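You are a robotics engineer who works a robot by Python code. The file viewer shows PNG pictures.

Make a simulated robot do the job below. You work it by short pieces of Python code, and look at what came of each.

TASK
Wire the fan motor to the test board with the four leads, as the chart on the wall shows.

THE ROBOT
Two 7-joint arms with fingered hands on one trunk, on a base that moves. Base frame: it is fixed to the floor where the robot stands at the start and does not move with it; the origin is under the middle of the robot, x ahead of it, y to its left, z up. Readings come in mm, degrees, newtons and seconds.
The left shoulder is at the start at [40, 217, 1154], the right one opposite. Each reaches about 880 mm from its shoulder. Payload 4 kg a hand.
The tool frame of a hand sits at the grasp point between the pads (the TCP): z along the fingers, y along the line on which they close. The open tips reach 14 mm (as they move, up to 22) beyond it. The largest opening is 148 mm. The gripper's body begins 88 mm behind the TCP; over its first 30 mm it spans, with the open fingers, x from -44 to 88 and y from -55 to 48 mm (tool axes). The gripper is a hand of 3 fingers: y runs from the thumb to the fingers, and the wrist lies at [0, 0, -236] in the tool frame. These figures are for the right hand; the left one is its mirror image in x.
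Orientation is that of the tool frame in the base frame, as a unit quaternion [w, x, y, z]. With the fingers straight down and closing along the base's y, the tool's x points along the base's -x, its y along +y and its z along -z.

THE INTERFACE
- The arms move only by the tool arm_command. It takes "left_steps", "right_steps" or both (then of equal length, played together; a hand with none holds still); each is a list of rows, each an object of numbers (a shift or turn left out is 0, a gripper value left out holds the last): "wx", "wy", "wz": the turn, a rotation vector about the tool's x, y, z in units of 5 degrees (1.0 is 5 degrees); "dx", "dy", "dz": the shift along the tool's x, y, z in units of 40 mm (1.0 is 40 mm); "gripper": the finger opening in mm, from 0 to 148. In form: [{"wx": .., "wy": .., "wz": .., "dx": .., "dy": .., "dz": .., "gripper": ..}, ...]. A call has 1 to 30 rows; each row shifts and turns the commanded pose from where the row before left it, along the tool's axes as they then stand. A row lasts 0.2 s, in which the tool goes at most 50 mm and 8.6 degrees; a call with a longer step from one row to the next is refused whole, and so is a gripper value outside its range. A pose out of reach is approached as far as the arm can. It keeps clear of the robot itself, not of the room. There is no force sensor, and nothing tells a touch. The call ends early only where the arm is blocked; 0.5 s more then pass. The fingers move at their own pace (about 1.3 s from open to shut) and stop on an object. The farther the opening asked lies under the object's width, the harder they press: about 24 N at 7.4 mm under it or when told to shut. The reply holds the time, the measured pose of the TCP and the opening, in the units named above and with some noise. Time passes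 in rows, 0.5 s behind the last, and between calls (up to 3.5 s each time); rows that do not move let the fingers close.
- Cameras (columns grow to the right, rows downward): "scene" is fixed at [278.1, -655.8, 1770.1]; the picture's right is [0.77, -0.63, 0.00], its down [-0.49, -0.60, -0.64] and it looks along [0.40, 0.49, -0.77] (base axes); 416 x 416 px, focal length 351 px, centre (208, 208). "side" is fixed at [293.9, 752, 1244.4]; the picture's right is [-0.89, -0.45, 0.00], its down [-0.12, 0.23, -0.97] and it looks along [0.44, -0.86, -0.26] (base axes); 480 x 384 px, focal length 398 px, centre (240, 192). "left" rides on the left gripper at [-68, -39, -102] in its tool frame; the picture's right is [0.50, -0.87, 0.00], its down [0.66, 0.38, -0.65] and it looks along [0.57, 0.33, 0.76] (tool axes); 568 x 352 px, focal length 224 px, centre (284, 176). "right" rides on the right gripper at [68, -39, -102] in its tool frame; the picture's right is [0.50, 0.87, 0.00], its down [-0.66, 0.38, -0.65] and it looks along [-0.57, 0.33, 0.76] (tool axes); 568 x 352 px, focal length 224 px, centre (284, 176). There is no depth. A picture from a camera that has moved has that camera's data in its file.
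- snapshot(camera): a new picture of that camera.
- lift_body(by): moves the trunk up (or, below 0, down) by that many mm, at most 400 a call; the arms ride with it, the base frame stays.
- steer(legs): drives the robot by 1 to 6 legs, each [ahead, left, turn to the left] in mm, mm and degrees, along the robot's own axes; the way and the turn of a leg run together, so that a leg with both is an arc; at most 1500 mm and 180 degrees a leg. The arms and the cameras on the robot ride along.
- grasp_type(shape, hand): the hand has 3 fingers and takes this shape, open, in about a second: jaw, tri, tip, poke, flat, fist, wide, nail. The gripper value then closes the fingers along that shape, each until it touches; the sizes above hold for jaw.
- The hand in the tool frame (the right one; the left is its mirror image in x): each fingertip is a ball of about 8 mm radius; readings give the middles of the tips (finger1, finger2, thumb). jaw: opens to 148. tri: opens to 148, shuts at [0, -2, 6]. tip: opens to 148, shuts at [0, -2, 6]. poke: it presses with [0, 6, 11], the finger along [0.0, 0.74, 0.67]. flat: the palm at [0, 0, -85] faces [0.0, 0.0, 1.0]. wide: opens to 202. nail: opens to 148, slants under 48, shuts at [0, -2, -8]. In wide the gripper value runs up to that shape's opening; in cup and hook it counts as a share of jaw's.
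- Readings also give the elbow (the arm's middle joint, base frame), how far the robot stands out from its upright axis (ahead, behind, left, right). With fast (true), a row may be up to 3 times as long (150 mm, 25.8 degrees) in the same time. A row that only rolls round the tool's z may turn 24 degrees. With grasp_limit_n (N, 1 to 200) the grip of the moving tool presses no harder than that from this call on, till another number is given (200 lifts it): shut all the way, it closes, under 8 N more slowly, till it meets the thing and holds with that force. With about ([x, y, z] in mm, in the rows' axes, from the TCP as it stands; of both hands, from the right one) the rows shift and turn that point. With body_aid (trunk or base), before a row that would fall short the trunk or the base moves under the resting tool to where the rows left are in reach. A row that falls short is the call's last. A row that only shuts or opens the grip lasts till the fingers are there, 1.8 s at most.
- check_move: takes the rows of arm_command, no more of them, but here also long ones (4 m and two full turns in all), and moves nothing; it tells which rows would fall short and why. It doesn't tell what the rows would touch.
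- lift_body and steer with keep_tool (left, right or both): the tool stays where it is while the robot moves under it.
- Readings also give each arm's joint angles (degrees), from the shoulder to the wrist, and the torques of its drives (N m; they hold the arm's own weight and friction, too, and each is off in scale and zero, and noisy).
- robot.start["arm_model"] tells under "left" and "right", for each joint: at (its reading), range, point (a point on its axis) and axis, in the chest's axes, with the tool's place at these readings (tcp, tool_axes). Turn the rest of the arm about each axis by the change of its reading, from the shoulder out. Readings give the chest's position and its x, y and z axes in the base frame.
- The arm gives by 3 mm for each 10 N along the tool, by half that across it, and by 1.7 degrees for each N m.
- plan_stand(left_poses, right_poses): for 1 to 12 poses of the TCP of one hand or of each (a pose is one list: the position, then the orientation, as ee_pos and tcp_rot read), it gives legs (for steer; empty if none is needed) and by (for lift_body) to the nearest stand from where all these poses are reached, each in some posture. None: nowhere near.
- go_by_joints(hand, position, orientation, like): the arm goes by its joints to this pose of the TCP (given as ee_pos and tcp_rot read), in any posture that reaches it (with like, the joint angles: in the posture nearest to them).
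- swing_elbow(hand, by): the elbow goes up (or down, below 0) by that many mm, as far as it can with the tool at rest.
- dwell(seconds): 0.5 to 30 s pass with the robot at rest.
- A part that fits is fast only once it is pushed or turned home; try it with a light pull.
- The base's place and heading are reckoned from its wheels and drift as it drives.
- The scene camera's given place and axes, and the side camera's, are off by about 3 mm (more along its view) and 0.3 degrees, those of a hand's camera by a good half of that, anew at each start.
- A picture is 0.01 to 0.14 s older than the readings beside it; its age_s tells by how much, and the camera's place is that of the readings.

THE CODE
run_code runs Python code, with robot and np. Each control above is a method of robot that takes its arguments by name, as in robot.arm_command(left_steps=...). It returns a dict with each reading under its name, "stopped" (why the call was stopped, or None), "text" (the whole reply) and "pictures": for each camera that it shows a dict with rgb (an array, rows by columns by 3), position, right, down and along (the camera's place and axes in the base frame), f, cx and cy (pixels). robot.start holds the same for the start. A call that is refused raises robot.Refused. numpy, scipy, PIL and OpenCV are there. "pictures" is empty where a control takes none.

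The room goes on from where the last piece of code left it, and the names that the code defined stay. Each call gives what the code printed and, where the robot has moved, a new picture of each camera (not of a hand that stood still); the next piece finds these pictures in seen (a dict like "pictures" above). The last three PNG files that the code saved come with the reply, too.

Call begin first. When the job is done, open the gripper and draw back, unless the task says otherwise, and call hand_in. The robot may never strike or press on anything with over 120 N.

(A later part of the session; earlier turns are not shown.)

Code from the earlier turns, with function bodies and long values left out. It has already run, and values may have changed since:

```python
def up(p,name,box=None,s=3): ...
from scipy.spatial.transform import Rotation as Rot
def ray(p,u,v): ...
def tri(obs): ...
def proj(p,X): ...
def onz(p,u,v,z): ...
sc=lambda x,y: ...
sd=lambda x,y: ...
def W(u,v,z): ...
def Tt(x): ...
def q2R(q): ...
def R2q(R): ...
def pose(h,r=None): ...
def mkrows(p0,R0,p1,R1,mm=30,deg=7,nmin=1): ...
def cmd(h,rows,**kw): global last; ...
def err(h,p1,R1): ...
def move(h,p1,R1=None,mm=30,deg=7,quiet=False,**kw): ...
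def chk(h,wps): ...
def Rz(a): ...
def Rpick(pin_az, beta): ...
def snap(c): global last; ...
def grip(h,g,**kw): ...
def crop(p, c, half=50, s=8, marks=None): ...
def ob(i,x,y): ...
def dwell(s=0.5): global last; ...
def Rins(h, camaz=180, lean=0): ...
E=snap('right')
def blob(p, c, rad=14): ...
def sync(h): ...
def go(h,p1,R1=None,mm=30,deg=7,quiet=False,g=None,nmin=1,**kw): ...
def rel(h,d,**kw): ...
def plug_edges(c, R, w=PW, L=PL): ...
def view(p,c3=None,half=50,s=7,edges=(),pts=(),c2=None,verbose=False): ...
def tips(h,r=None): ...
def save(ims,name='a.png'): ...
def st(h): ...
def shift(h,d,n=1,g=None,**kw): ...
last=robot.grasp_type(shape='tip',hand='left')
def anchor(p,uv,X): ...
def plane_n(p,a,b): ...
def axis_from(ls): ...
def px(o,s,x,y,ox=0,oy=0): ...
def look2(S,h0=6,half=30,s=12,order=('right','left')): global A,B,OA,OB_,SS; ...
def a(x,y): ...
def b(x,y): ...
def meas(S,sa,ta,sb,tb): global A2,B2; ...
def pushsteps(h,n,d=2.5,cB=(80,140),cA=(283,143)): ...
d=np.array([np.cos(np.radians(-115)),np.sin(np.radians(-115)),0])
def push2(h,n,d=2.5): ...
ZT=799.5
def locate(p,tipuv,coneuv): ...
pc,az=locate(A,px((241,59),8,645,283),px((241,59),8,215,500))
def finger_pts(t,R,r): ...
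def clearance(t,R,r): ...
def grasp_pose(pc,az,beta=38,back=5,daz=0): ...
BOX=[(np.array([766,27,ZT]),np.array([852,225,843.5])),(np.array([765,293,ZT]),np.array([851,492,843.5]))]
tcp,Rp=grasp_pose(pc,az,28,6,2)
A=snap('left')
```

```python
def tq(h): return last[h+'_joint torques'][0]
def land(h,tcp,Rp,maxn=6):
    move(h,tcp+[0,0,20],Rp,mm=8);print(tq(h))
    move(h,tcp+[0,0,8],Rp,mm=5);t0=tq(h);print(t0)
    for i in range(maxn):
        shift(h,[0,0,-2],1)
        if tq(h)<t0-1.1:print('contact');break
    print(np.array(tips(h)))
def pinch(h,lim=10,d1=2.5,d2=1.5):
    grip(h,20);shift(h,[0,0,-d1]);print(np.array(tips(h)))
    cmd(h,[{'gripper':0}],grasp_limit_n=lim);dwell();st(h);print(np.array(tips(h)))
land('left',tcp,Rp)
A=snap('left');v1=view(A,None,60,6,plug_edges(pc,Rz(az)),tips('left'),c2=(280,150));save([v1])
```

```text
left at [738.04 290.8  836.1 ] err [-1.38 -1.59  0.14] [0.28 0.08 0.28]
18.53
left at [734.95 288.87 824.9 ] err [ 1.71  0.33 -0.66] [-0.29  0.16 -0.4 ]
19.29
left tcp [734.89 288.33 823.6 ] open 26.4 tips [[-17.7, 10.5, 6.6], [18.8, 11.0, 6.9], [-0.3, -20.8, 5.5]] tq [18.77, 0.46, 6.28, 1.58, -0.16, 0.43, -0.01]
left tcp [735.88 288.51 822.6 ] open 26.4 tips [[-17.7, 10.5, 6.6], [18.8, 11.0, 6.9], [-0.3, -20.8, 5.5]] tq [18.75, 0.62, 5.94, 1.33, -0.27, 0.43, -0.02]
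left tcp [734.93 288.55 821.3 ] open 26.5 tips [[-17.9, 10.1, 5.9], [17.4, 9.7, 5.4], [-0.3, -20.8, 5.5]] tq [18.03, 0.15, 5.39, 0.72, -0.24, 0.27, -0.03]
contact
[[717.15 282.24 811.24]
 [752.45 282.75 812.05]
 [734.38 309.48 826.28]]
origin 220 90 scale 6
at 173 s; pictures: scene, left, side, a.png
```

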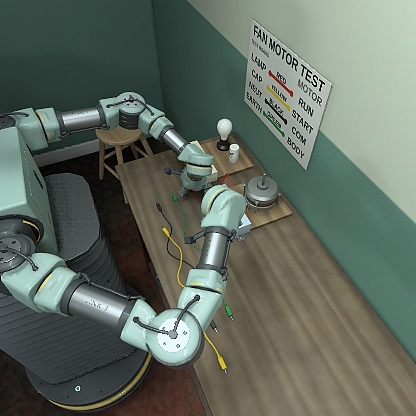

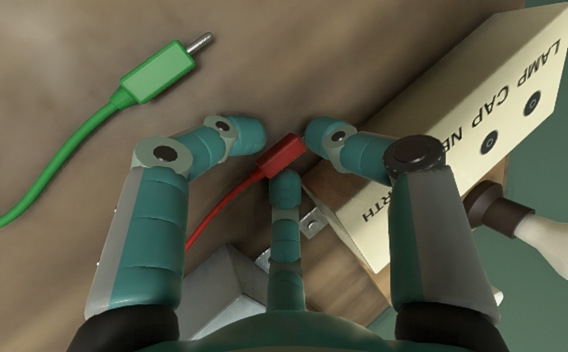

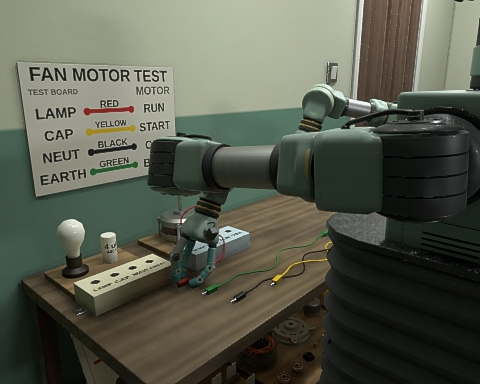

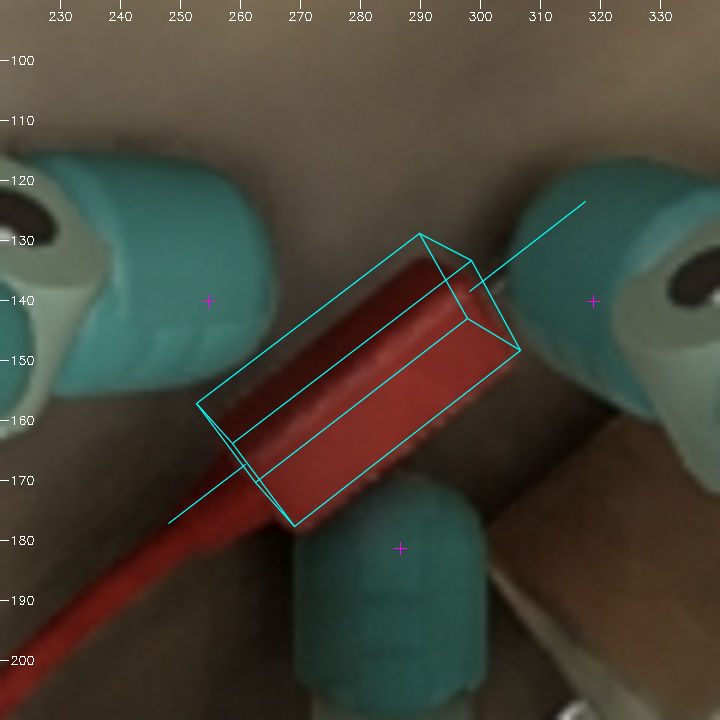

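```python
shift('left',[1,0,3]);shift('left',[1.5,1,0]);shift('left',[0,0,-3]);shift('left',[0,0,-1.5])
pinch('left')
A=snap('left');v1=view(A,None,60,6,(),tips('left'),c2=(280,150))
shift('left',[0,0,14],4);dwell()
A=snap('left');v2=view(A,None,60,6,(),tips('left'),c2=(280,150));save([v1,v2])
```

```text
left tcp [736.16 289.01 821.6 ] open 26.5 tips [[-17.8, 11.3, 5.7], [18.5, 10.7, 6.5], [-0.3, -20.8, 5.5]] tq [19.6, -0.04, 6.01, 0.83, -0.15, 0.44, -0.1]
left tcp [737.68 290.59 822.2 ] open 26.5 tips [[-17.8, 11.3, 5.7], [18.5, 10.7, 6.5], [-0.3, -20.8, 5.5]] tq [18.65, 0.24, 6.14, 0.84, -0.23, 0.31, -0.22]
left tcp [737.89 290.23 818.7 ] open 26.5 tips [[-18.2, 10.0, 6.3], [18.1, 10.3, 6.3], [-0.3, -20.8, 5.5]] tq [18.02, -0.09, 5.41, 0.53, -0.23, 0.18, 0.0]
left tcp [738.16 287.09 819.8 ] open 27.0 tips [[-17.9, 10.0, 4.9], [17.8, 9.6, 5.2], [-0.3, -20.8, 5.5]] tq [16.83, 0.98, 5.53, 0.36, -0.16, 0.07, 0.0]
left open 20.3 [[-11.5, 5.4, 2.8], [11.8, 5.0, 3.4], [0.1, -12.0, 2.6]]
left tcp [738.6  289.92 816.4 ] open 21.4 tips [[-13.0, 6.3, 4.1], [13.9, 7.2, 4.0], [-0.6, -15.7, 4.2]] tq [17.85, 0.18, 5.1, 0.98, -0.03, 0.2, -0.12]
[[725.67 286.16 809.74]
 [752.58 285.62 809.54]
 [737.81 305.73 820.11]]
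left tcp [738.86 290.1  816.1 ] open 19.5 tips [[-12.1, 4.6, 2.7], [12.3, 5.5, 2.4], [0.3, -11.4, 3.2]] tq [18.76, 0.48, 5.42, 1.29, -0.03, 0.44, -0.06]
[[726.81 287.18 811.51]
 [751.22 286.53 811.42]
 [739.02 301.65 818.69]]
origin 220 90 scale 6
left tcp [737.59 287.65 828.9 ] open 19.1 tips [[-12.1, 4.6, 2.7], [11.9, 4.6, 3.8], [0.3, -11.4, 3.2]] tq [19.51, 0.76, 5.57, 0.71, -0.18, 0.49, -0.1]
origin 220 90 scale 6
at 180 s; pictures: scene, left, side, a.png
```

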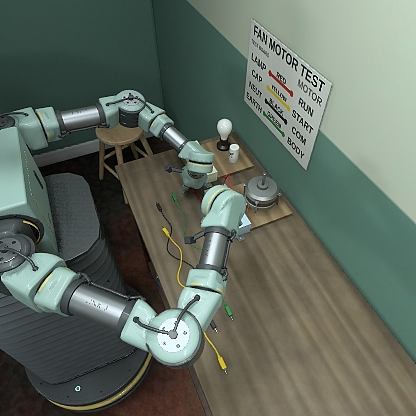

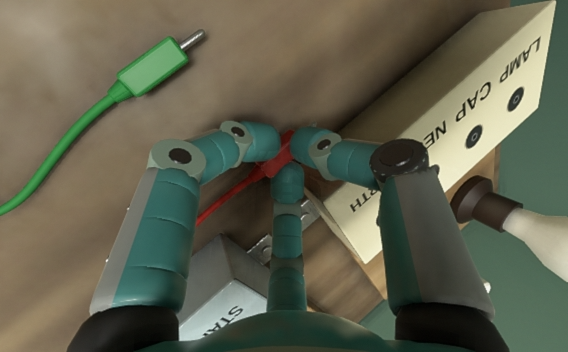

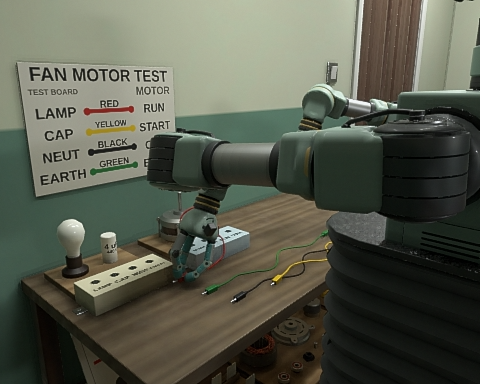

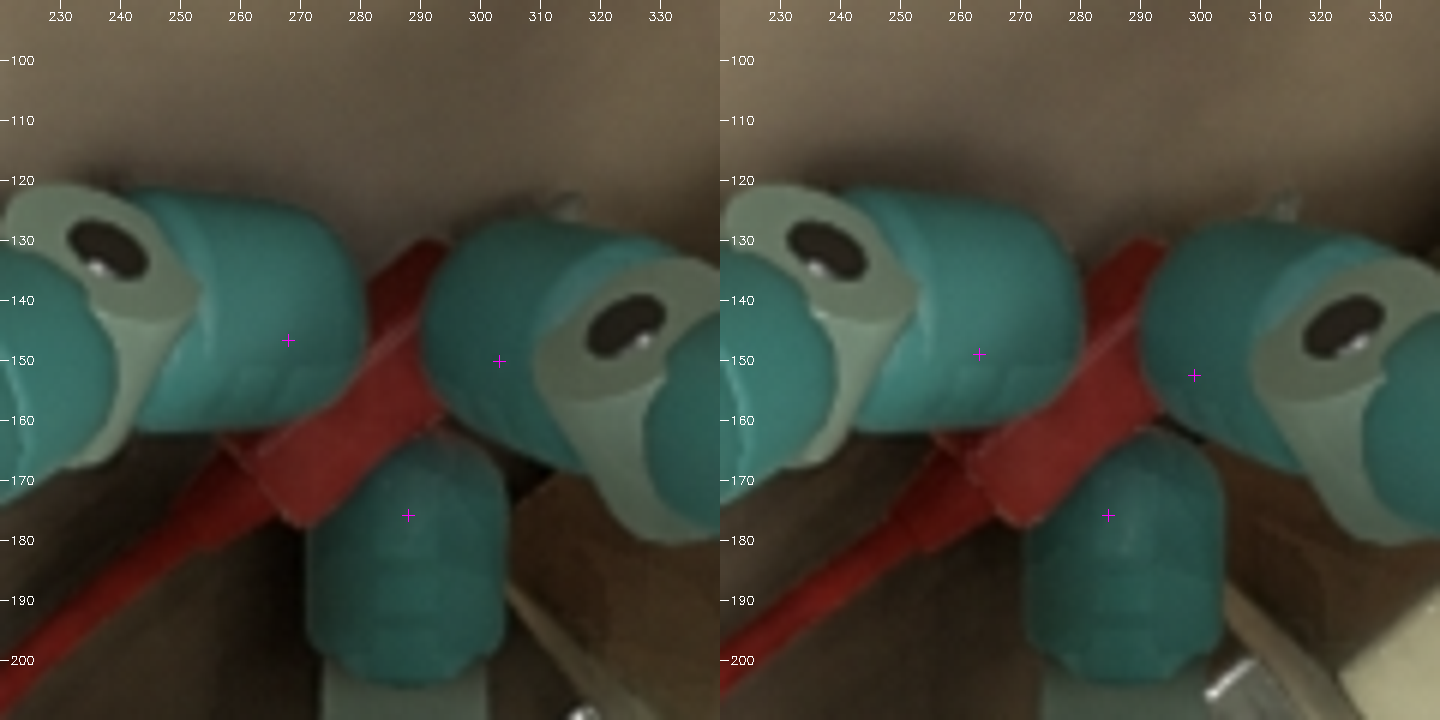

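```python
t,R=pose('left')
move('left',t+[-22,15,2],R,mm=6)
move('left',[700,345,830],R,mm=8)
for i in range(7):
    shift('left',[0,0,-2.5])
    if pose('left')[0][2]<818.2:break
grip('left',27);dwell()
shift('left',[0,0,30],4)
grip('left',45)
move('left',[700,345,865],Rpick(90,10));dwell()
A=snap('left');up(A,'b.png',None,2)
save([view(A,[700,345,805],45,8)])
```

```text
left at [715.65 304.66 832.4 ] err [ 0.01 -1.89 -1.5 ] [0. 0. 0.]
left at [700.14 345.68 828.  ] err [-0.14 -0.68  2.  ] [0. 0. 0.]
left tcp [700.  344.7 828.3] open 0.1 tips [[-6.0, 4.6, 5.6], [5.9, 4.1, 6.1], [-0.1, -6.3, 6.6]] tq [17.67, -0.14, 6.09, 0.88, -0.21, 0.32, -0.09]
left tcp [699.94 343.85 824.2 ] open 0.1 tips [[-6.0, 4.6, 5.6], [5.9, 4.1, 6.1], [-0.1, -6.3, 6.6]] tq [17.57, 0.75, 6.09, 0.98, -0.18, 0.38, -0.02]
left tcp [698.77 345.39 822.2 ] open 0.1 tips [[-6.0, 4.6, 5.6], [5.9, 4.1, 6.1], [-0.1, -6.3, 6.6]] tq [17.1, -0.62, 6.33, 1.49, -0.12, 0.41, -0.03]
left tcp [700.17 345.58 819.1 ] open 0.1 tips [[-6.0, 4.6, 5.6], [5.9, 4.1, 6.1], [-0.1, -6.3, 6.6]] tq [17.94, 0.19, 6.38, 1.2, -0.19, 0.3, -0.07]
left tcp [699.94 345.3  817.3 ] open 0.1 tips [[-6.0, 4.6, 5.6], [5.9, 4.1, 6.1], [-0.1, -6.3, 6.6]] tq [17.47, 0.69, 6.14, 0.51, -0.2, 0.37, -0.07]
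left open 28.3 [[-17.9, 10.1, 5.4], [17.9, 9.8, 5.2], [0.8, -22.4, 5.5]]
left tcp [699.45 345.17 846.7 ] open 26.3 tips [[-19.6, 11.0, 6.0], [18.9, 11.3, 6.1], [0.8, -22.4, 5.5]] tq [18.6, 0.84, 6.18, 0.83, -0.06, 0.58, -0.1]
left open 43.2 [[-26.7, 14.6, 5.9], [27.3, 15.3, 6.2], [-0.3, -31.0, 6.2]]
left at [700.24 344.98 866.  ] err [-0.24  0.02 -1.  ] [-0.21  0.07  0.05]
origin 225 76 scale 8
at 191 s; pictures: scene, left, side, b.png, a.png
```

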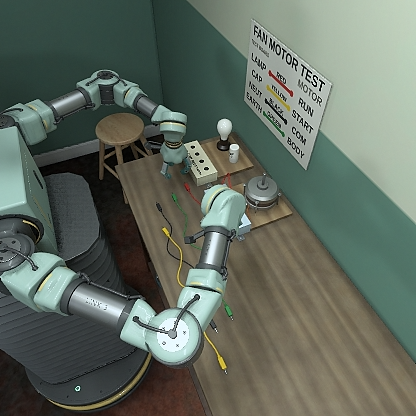

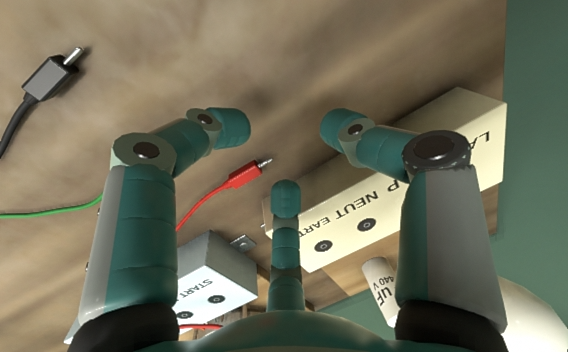

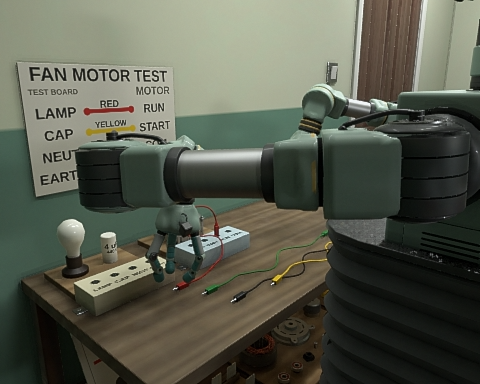

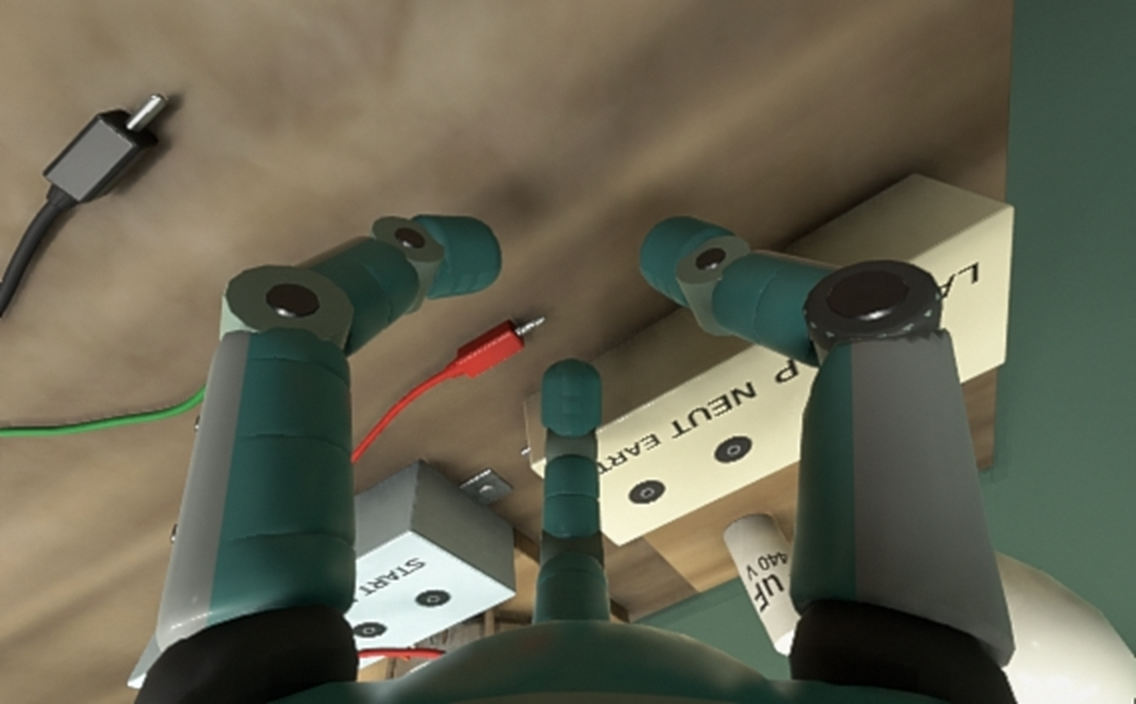

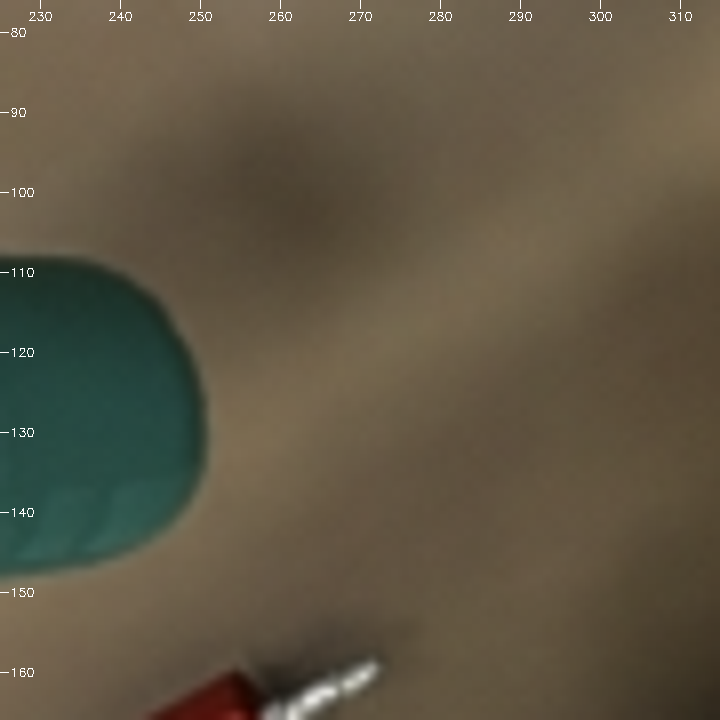

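```python
pc,az=locate(A,(272.5,159),(223,186.5))
Rd=Rins('left',120+az-90)
grip('left',12,grasp_limit_n=10);dwell();st('left')
t0=pc+[3,0,0];t0[2]=817.3+5.3
print(clearance(t0,Rd,13))
move('left',t0+[0,0,25],Rd,mm=10);dwell()
A=snap('left');v1=view(A,None,60,6,plug_edges(pc,Rz(az)),tips('left'),c2=(280,150))
move('left',t0+[0,0,7],Rd,mm=5);q0=tq('left');print(q0)
for i in range(7):
    shift('left',[0,0,-2])
    if tq('left')<q0-2.0:break
A=snap('left');v2=view(A,None,60,6,plug_edges(pc,Rz(az)),tips('left'),c2=(280,150));save([v1,v2])
```

```text
centre [729.47 298.45 805.  ] az 87.9 len 53.0
left open 12.1 [[-11.0, 7.1, 6.5], [11.6, 7.2, 5.9], [-0.4, -14.0, 5.1]]
left tcp [699.88 344.77 865.1 ] open 12.1 tips [[-11.0, 7.1, 6.5], [11.6, 7.2, 5.9], [-0.4, -14.0, 5.1]] tq [17.44, 0.69, 7.28, 1.45, -0.04, 0.35, -0.15]
(np.float64(1.2), 2, np.float64(1.6), 1)
left at [733.48 298.33 846.3 ] err [-1.01  0.12  1.3 ] [0.03 0.23 0.29]
origin 220 90 scale 6
left at [732.69 298.94 830.  ] err [-0.21 -0.48 -0.4 ] [-0.28 -0.31  0.18]
17.79
left tcp [732.29 298.51 827.6 ] open 12.1 tips [[-11.0, 7.1, 6.5], [11.6, 7.2, 5.9], [-0.4, -14.0, 5.1]] tq [17.5, 1.39, 6.86, 2.11, -0.1, 0.24, -0.03]
left tcp [733.91 299.39 827.1 ] open 12.1 tips [[-11.0, 7.1, 6.5], [11.4, 7.0, 6.8], [-0.4, -14.0, 5.1]] tq [17.16, 0.54, 6.28, 1.2, -0.06, 0.24, -0.16]
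left tcp [733.18 300.12 826.6 ] open 12.2 tips [[-11.0, 7.1, 6.5], [10.7, 6.0, 5.4], [-0.4, -14.0, 5.1]] tq [15.92, 1.06, 5.68, 1.19, -0.03, 0.3, -0.13]
left tcp [732.49 296.7  825.2 ] open 12.1 tips [[-11.0, 7.1, 6.5], [10.3, 6.0, 5.2], [-0.4, -14.0, 5.1]] tq [13.91, 1.17, 4.57, 1.34, 0.04, 0.48, -0.1]
origin 220 90 scale 6
at 200 s; pictures: scene, left, side, a.png
```

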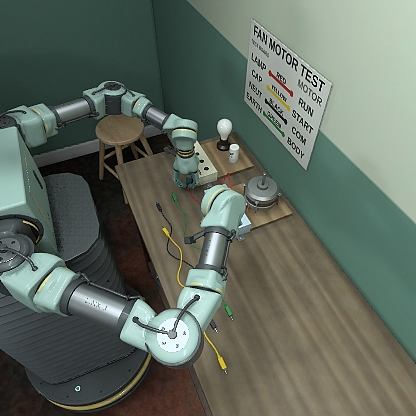

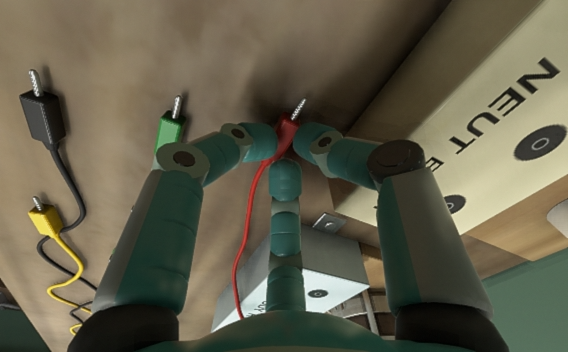

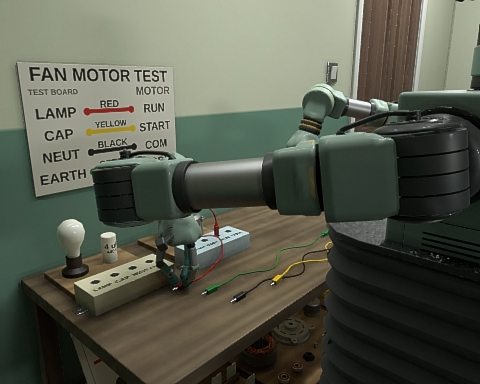

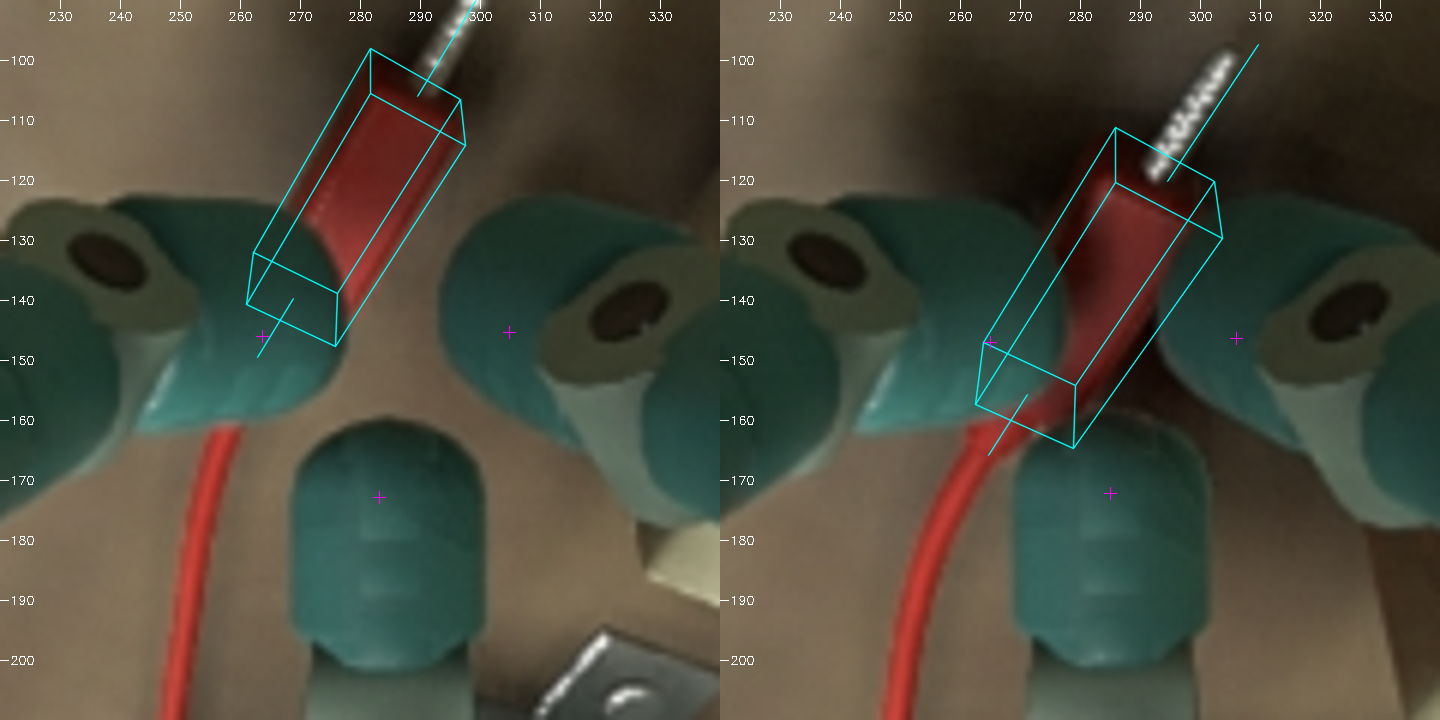

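```python
shift('left',[-1,0,9],2)
Rd2=Rot.from_euler('y',-10,degrees=True).as_matrix()@Rd;print(Rd2[:,2])
t1=t0+[-1.5,0,0];print(clearance(t1,Rd2,13))
move('left',t1+[0,0,7],Rd2,mm=5,deg=4);q0=tq('left');print(q0)
for i in range(7):
    shift('left',[0,0,-2])
    if tq('left')<q0-2.0:break
A=snap('left');v2=view(A,None,60,6,plug_edges(pc,Rz(az)),tips('left'),c2=(280,150));print(np.array(tips('left')))
shift('left',[-8,3,0],2)
A=snap('left');v3=view(A,None,60,6,(),tips('left'),c2=(280,150));save([v2,v3])
```

```text
left tcp [732.41 299.17 832.3 ] open 11.3 tips [[-11.0, 7.1, 6.5], [14.1, 8.0, 7.4], [-0.4, -14.0, 5.1]] tq [18.43, 1.92, 6.99, 1.35, 0.01, 0.3, -0.16]
[ 0.17  0.   -0.98]
(np.float64(7.5), 2, np.float64(1.4), 1)
left at [729.68 295.27 828.7 ] err [1.29 3.19 0.9 ] [ 0.24 -0.18 -0.12]
16.51
left tcp [729.93 297.31 827.  ] open 11.7 tips [[-11.0, 7.1, 6.5], [12.2, 7.9, 6.1], [-0.4, -14.0, 5.1]] tq [16.54, 0.95, 6.78, 1.72, -0.17, 0.0, -0.12]
left tcp [730.34 296.6  827.3 ] open 11.8 tips [[-11.0, 7.1, 6.5], [12.2, 7.9, 6.1], [-0.4, -14.0, 5.1]] tq [15.81, 1.05, 6.44, 1.9, -0.18, 0.22, -0.04]
left tcp [731.74 296.06 825.1 ] open 11.6 tips [[-12.2, 6.5, 5.7], [10.7, 6.7, 4.7], [-0.4, -14.0, 5.1]] tq [14.96, 1.82, 4.58, 0.96, -0.01, 0.43, -0.14]
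left tcp [731.92 295.8  824.8 ] open 12.5 tips [[-12.2, 6.5, 5.7], [10.7, 6.7, 4.7], [-0.4, -14.0, 5.1]] tq [12.17, 2.06, 3.81, 1.29, -0.07, 0.53, -0.07]
origin 220 90 scale 6
[[719.35 296.68 816.75]
 [738.2  284.44 821.22]
 [739.77 307.87 820.94]]
left tcp [725.72 298.19 826.1 ] open 13.0 tips [[-12.2, 6.5, 5.7], [15.4, 5.6, 6.5], [-0.4, -14.0, 5.1]] tq [10.78, 2.47, 2.42, 1.89, 0.69, 1.13, -0.18]
origin 220 90 scale 6
at 205 s; pictures: scene, left, side, a.png
```

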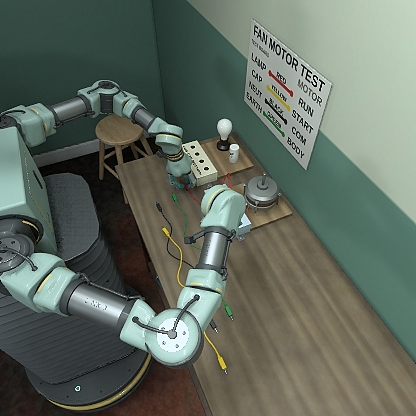

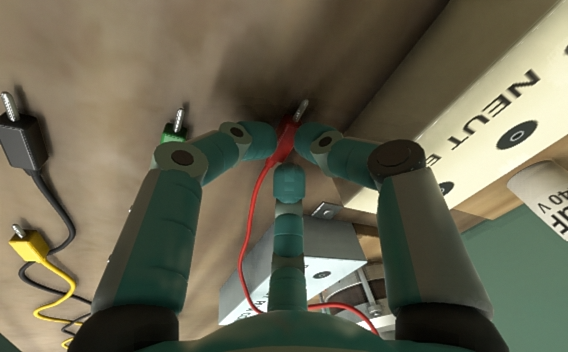

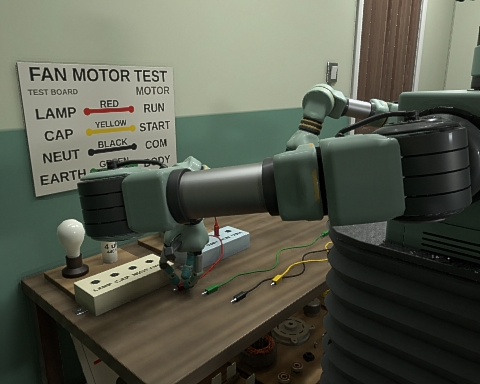

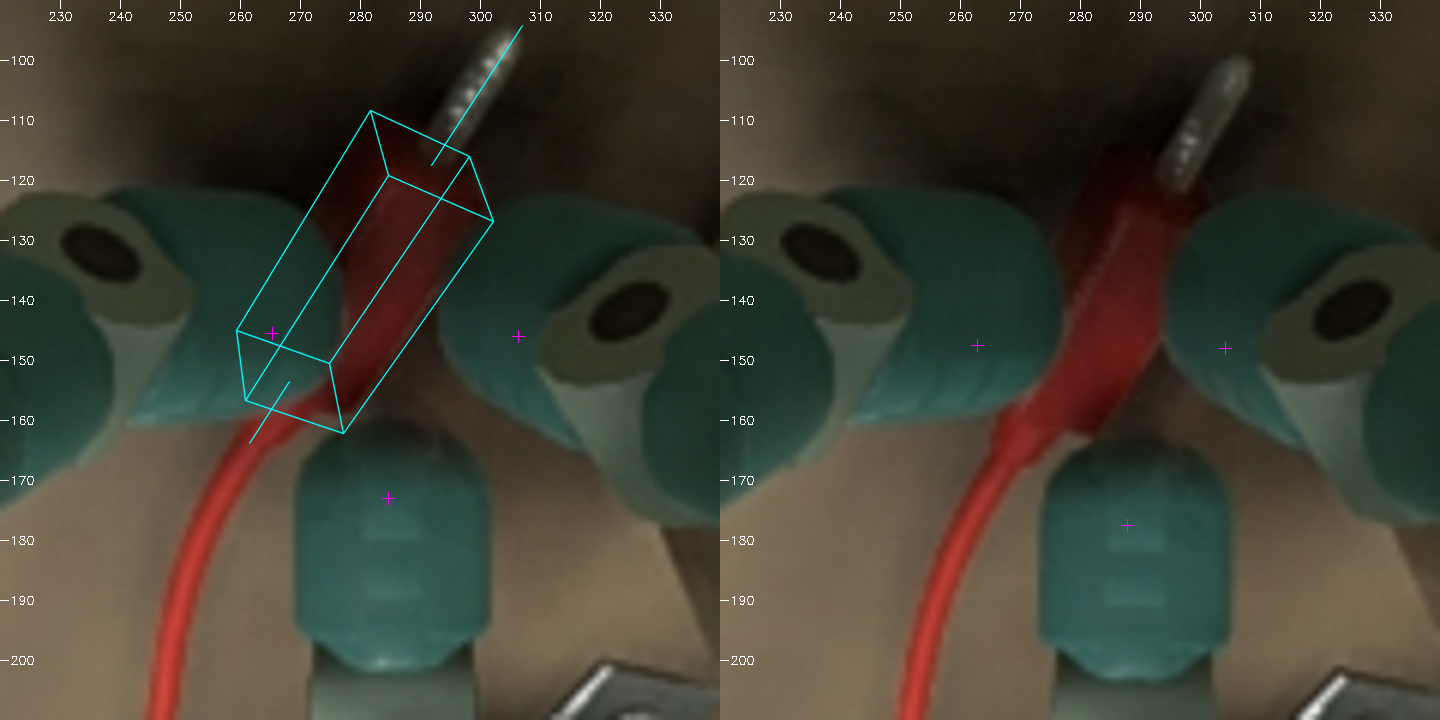

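```python
shift('left',[0,0,5],2)
ims=[]
for i in range(3):
    shift('left',[-8,6,0],3)
    A=snap('left');ims.append(view(A,None,60,4,(),tips('left'),c2=(280,150)))
save(ims)
```

```text
left tcp [721.93 299.8  828.  ] open 10.6 tips [[-12.2, 6.5, 5.7], [10.1, 9.6, 5.2], [-0.4, -14.0, 5.1]] tq [14.34, 1.47, 5.2, 1.72, 0.29, 0.54, -0.16]
left tcp [713.21 306.25 825.4 ] open 11.6 tips [[-12.2, 6.5, 5.7], [12.4, 7.9, 6.3], [-0.4, -14.0, 5.1]] tq [16.79, 1.68, 6.11, 1.64, -0.1, 0.22, -0.09]
origin 220 90 scale 4
left tcp [706.45 312.43 825.6 ] open 11.5 tips [[-12.2, 6.5, 5.7], [12.4, 7.9, 6.3], [-0.4, -14.0, 5.1]] tq [16.88, 1.74, 7.26, 1.78, -0.04, 0.27, -0.09]
origin 220 90 scale 4
left tcp [697.34 319.18 825.4 ] open 11.5 tips [[-12.2, 6.5, 5.7], [12.4, 7.9, 6.3], [-0.4, -14.0, 5.1]] tq [15.51, 2.18, 7.33, 2.13, -0.13, 0.15, -0.13]
origin 220 90 scale 4
at 209 s; pictures: scene, left, side, a.png
```

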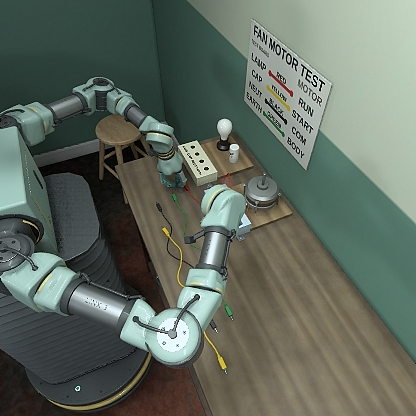

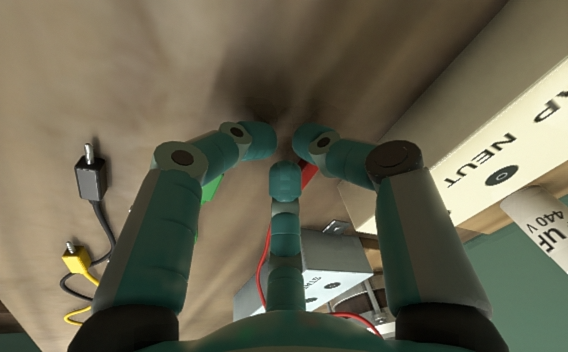

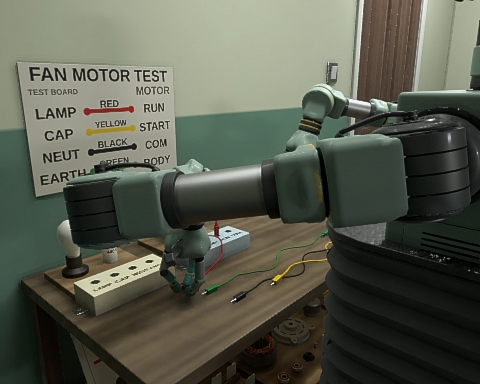

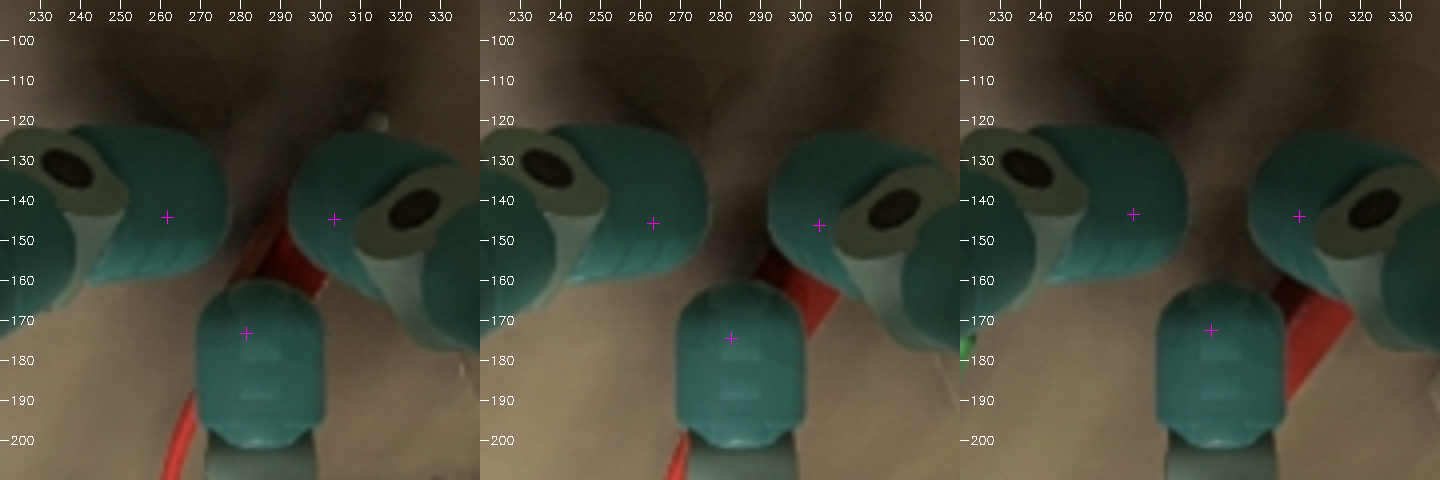

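```python
move('left',[690,310,880],Rins('left',150),mm=15)
grip('left',148)
Rw=Rins('left',180,-8);print(Rw[:,2])
f2=np.array([70.6,40.6,5.7])
move('left',np.array([749,289,860])-Rw@f2,Rw,mm=15);dwell()
A=snap('left');print(np.array(tips('left')));up(A,'b.png',None,2)
save([view(A,[730,298,805],45,8,plug_edges(pc,Rz(az)),[[749,289,809]])])
```

```text
left at [691.4  308.32 881.1 ] err [-1.4   1.68 -1.1 ] [-0.23 -0.03 -0.02]
left open 147.9 [[-71.2, 41.5, 6.1], [70.8, 40.9, 5.2], [0.4, -82.4, 5.8]]
[-0.14  0.   -0.99]
left at [667.68 289.45 876.1 ] err [ 1.46 -0.59  0.88] [0.2  0.23 0.16]
[[625.71 218.26 875.58]
 [747.69 289.15 859.41]
 [626.53 361.36 875.77]]
origin 249 137 scale 8
at 214 s; pictures: scene, left, side, b.png, a.png
```

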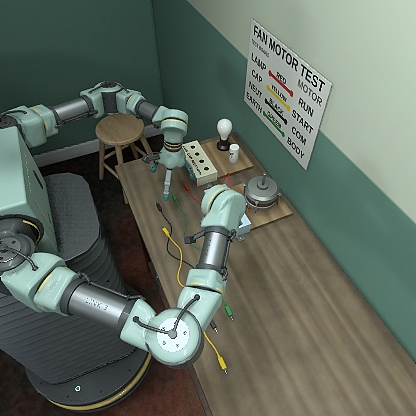

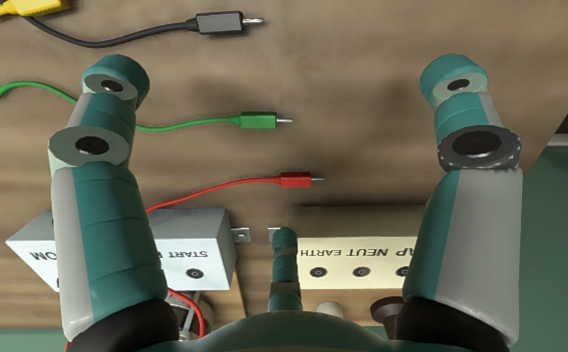

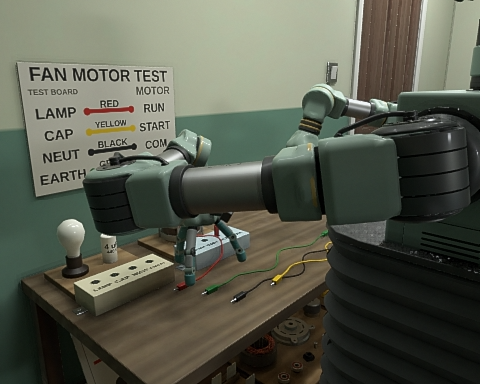

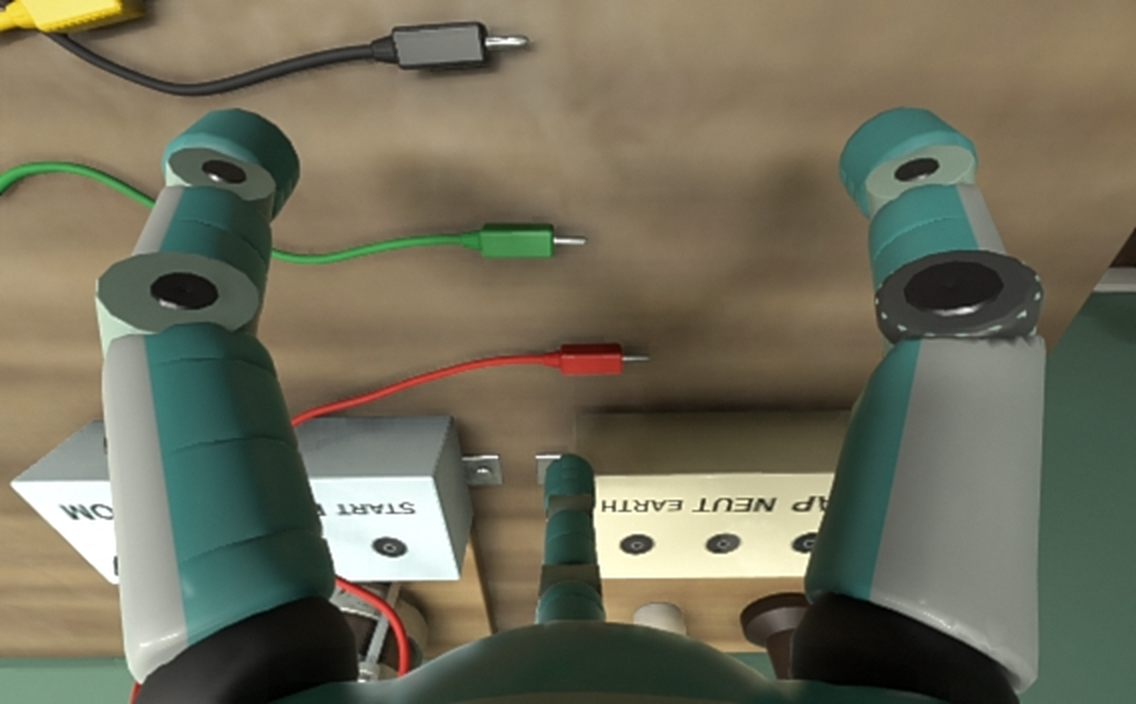

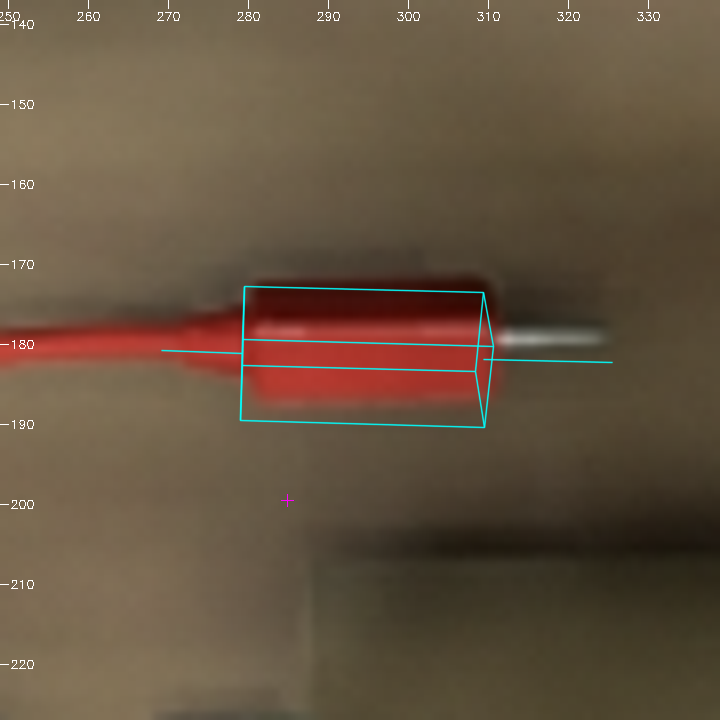

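```python
move('left',np.array([747,288,822])-Rw@f2,Rw,mm=10);q0=tq('left');print(q0)
move('left',np.array([747,288,814])-Rw@f2,Rw,mm=5);print(tq('left'),tips('left')[1])
shift('left',[0,0,811-tips('left')[1][2]]);print(tips('left')[1])
ims=[]
for i in range(3):
    shift('left',[-9,0,0],3);print(tips('left')[1])
    A=snap('left');ims.append(view(A,None,60,4,(),tips('left'),c2=(285,205)))
save(ims)
```

```text
left at [666.67 287.91 841.  ] err [ 0.48 -0.05 -2.02] [-0.06 -0.11 -0.27]
16.82
left at [668.41 288.   830.5 ] err [-1.27 -0.13  0.48] [-0.06 -0.11 -0.27]
16.51 [748.62 288.38 813.81]
left tcp [667.09 286.79 827.5 ] open 147.5 tips [[-71.2, 41.5, 6.1], [70.8, 40.9, 5.2], [0.4, -82.4, 5.8]] tq [17.16, 1.08, 6.94, 2.29, 0.01, 0.27, -0.04]
[747.27 287.16 810.66]
left tcp [659.7  287.16 827.5 ] open 147.5 tips [[-71.2, 41.5, 6.1], [70.8, 40.9, 5.2], [0.4, -82.4, 5.8]] tq [16.4, 2.09, 7.0, 2.82, 0.06, 0.31, 0.0]
[740.07 286.85 811.59]
origin 225 145 scale 4
left tcp [649.12 288.5  826.9 ] open 147.5 tips [[-71.2, 41.5, 6.1], [70.8, 40.9, 5.2], [0.4, -82.4, 5.8]] tq [16.14, 1.79, 6.78, 2.92, 0.14, 0.38, -0.03]
[729.5  288.19 810.99]
origin 225 145 scale 4
left tcp [640.09 287.36 828.2 ] open 147.5 tips [[-71.2, 41.5, 6.1], [70.8, 40.9, 5.2], [0.4, -82.4, 5.8]] tq [16.59, 2.23, 6.81, 2.59, 0.17, 0.47, -0.03]
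[720.46 287.06 812.29]
origin 225 145 scale 4
at 220 s; pictures: scene, left, side, a.png
```

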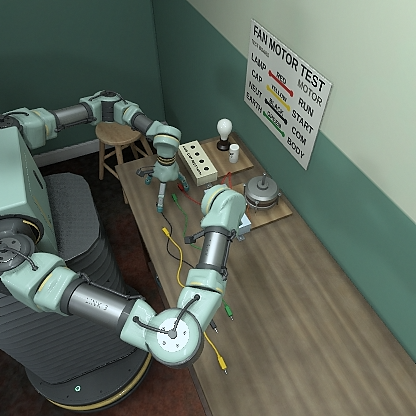

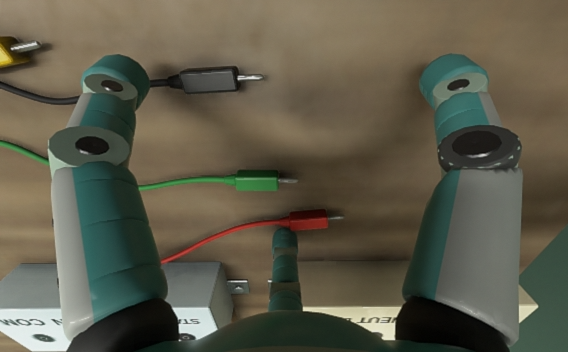

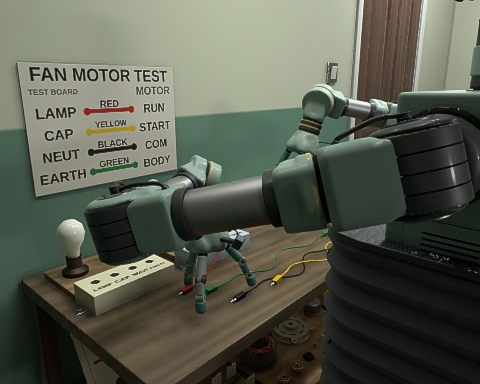

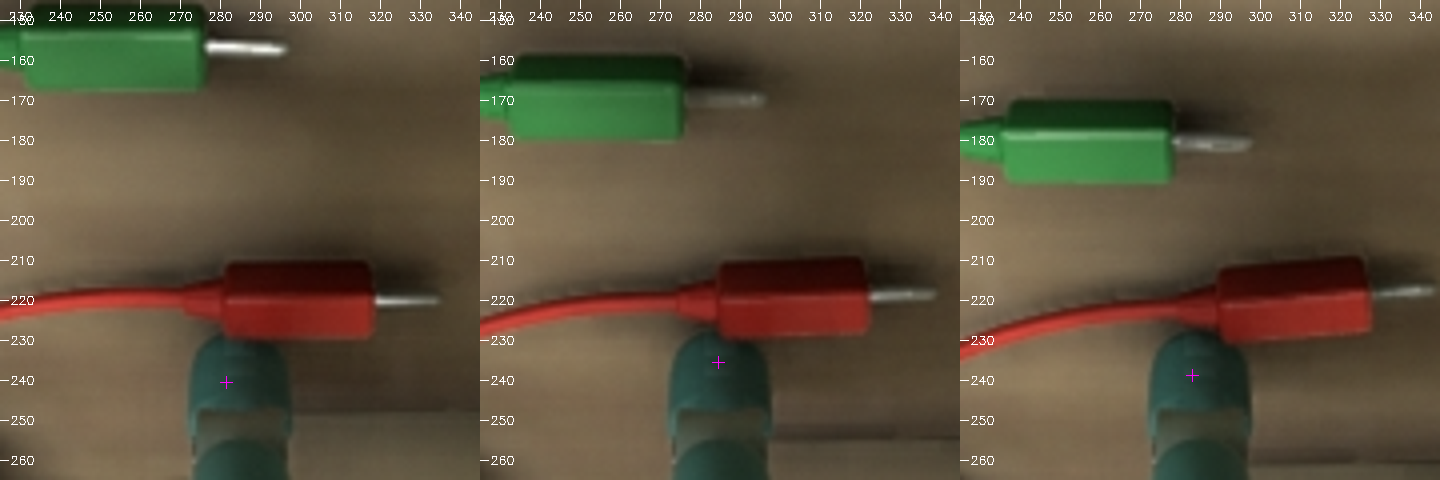

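```python
ims=[]
for i in range(3):
    shift('left',[-3,9,-0.3],3);print(tips('left')[1])
    A=snap('left');ims.append(view(A,None,60,4,(),tips('left'),c2=(285,205)))
save(ims)
```

```text
left tcp [638.79 296.98 827.5 ] open 147.5 tips [[-71.2, 41.5, 6.1], [70.8, 40.9, 5.2], [0.4, -82.4, 5.8]] tq [15.85, 2.23, 6.64, 2.69, 0.14, 0.38, -0.1]
[719.14 296.64 811.51]
origin 225 145 scale 4
left tcp [634.82 305.72 827.6 ] open 147.5 tips [[-71.2, 41.5, 6.1], [70.8, 40.9, 5.2], [0.4, -82.4, 5.8]] tq [15.66, 2.33, 6.79, 3.02, 0.08, 0.29, -0.11]
[715.18 305.39 811.61]
origin 225 145 scale 4
left tcp [629.25 315.36 826.7 ] open 147.5 tips [[-71.2, 41.5, 6.1], [70.8, 40.9, 5.2], [0.4, -82.4, 5.8]] tq [15.65, 2.25, 7.06, 2.78, 0.25, 0.35, -0.16]
[709.6  315.03 810.71]
origin 225 145 scale 4
at 223 s; pictures: scene, left, side, a.png
```

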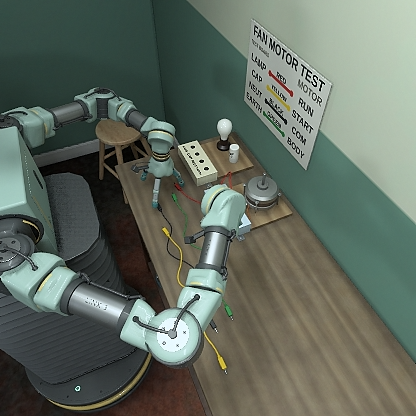

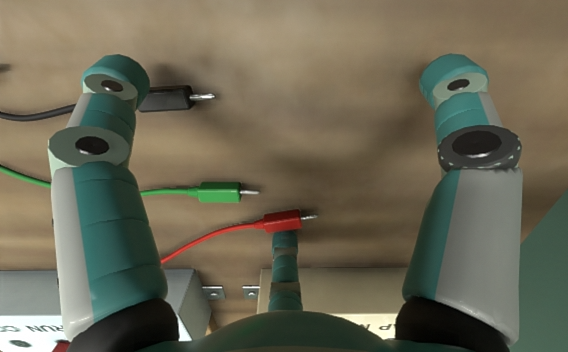

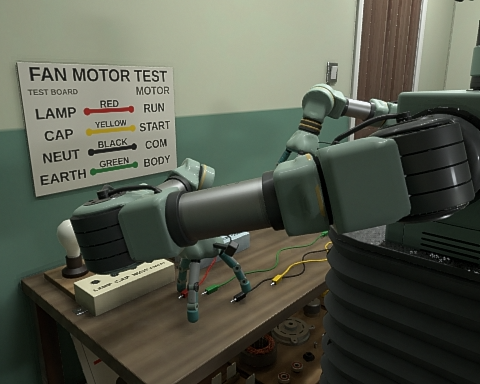

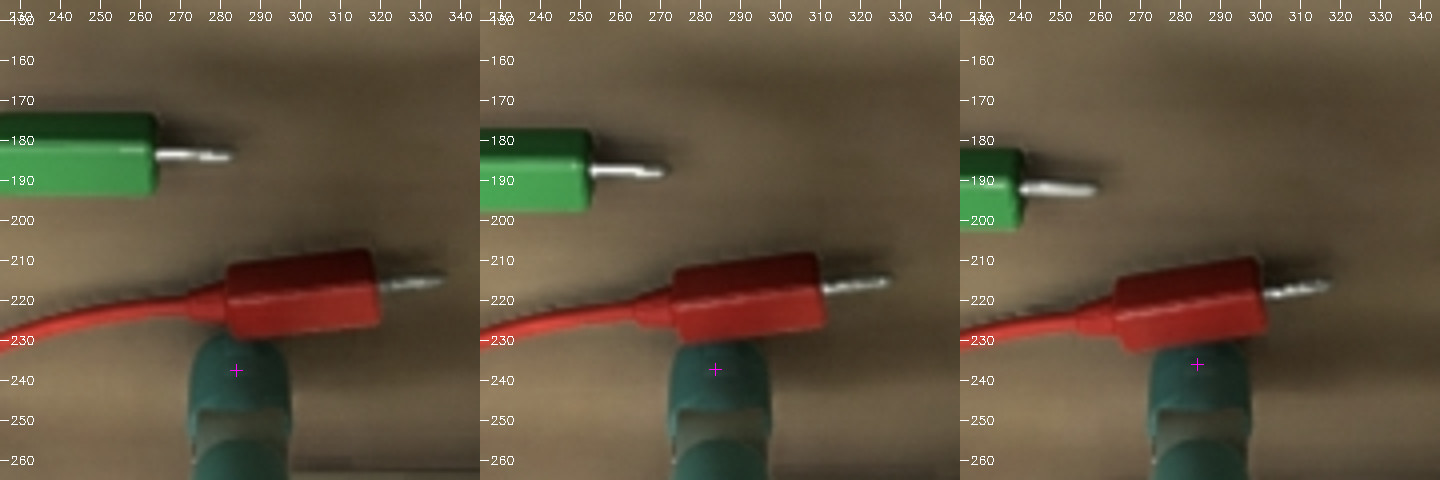

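```python
shift('left',[3,0,22],3);dwell()
A=snap('left');up(A,'b.png',None,2)
move('left',np.array([685,277,832])-Rw@f2,Rw,mm=10);dwell()
A=snap('left');v1=view(A,None,60,4,(),[tips('left')[1],[685,277,809]],c2=(285,205))
move('left',np.array([685,277,815])-Rw@f2,Rw,mm=5);print(tq('left'),tips('left')[1])
shift('left',[0,0,811-tips('left')[1][2]]);print(tips('left')[1])
ims=[v1]
for i in range(2):
    shift('left',[-12,0,0],3);print(tips('left')[1])
    A=snap('left');ims.append(view(A,None,60,4,(),tips('left'),c2=(285,205)))
save(ims)
shift('left',[3,0,45],4)
move('left',[695,310,885],Rpick(100,5));grip('left',45);dwell()
A=snap('left');up(A,'b.png',None,2.5)
```

```text
left tcp [634.19 316.26 849.4 ] open 147.5 tips [[-71.2, 41.5, 6.1], [70.8, 40.9, 5.2], [0.4, -82.4, 5.8]] tq [16.4, 1.49, 6.82, 2.39, 0.2, 0.47, -0.16]
left at [605.18 275.59 848.9 ] err [-0.04  1.27  0.08] [-0.12 -0.26 -0.27]
origin 225 145 scale 4
left at [604.34 277.43 832.9 ] err [ 0.8  -0.57 -0.92] [-0.12 -0.26 -0.27]
15.53 [684.51 277.82 816.  ]
left tcp [605.81 276.29 827.9 ] open 147.5 tips [[-71.2, 41.5, 6.1], [70.8, 40.9, 5.2], [0.4, -82.4, 5.8]] tq [15.18, 1.02, 6.2, 2.25, 0.06, 0.25, -0.19]
[685.98 276.68 811.  ]
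left tcp [592.9  277.79 827.6 ] open 147.5 tips [[-71.2, 41.5, 6.1], [70.8, 40.9, 5.2], [0.4, -82.4, 5.8]] tq [14.69, 2.53, 6.82, 2.82, 0.1, 0.45, 0.04]
[673.11 278.17 810.91]
origin 225 145 scale 4
left tcp [579.49 277.38 826.5 ] open 147.5 tips [[-71.2, 41.5, 6.1], [70.8, 40.9, 5.2], [0.4, -82.4, 5.8]] tq [14.44, 1.87, 6.22, 2.89, 0.1, 0.36, -0.16]
[659.7  277.76 809.81]
origin 225 145 scale 4
left tcp [583.42 277.46 871.6 ] open 147.5 tips [[-71.2, 41.5, 6.1], [70.8, 40.9, 5.2], [0.4, -82.4, 5.8]] tq [15.57, 1.37, 7.1, 2.15, 0.23, 0.38, -0.16]
left at [696.88 310.62 886.6 ] err [-1.88 -0.62 -1.6 ] [ 0.07 -0.03  0.19]
left open 45.9 [[-26.2, 14.7, 5.6], [24.8, 14.8, 6.0], [0.2, -31.2, 5.6]]
at 236 s; pictures: scene, left, side, a.png, b.png
```

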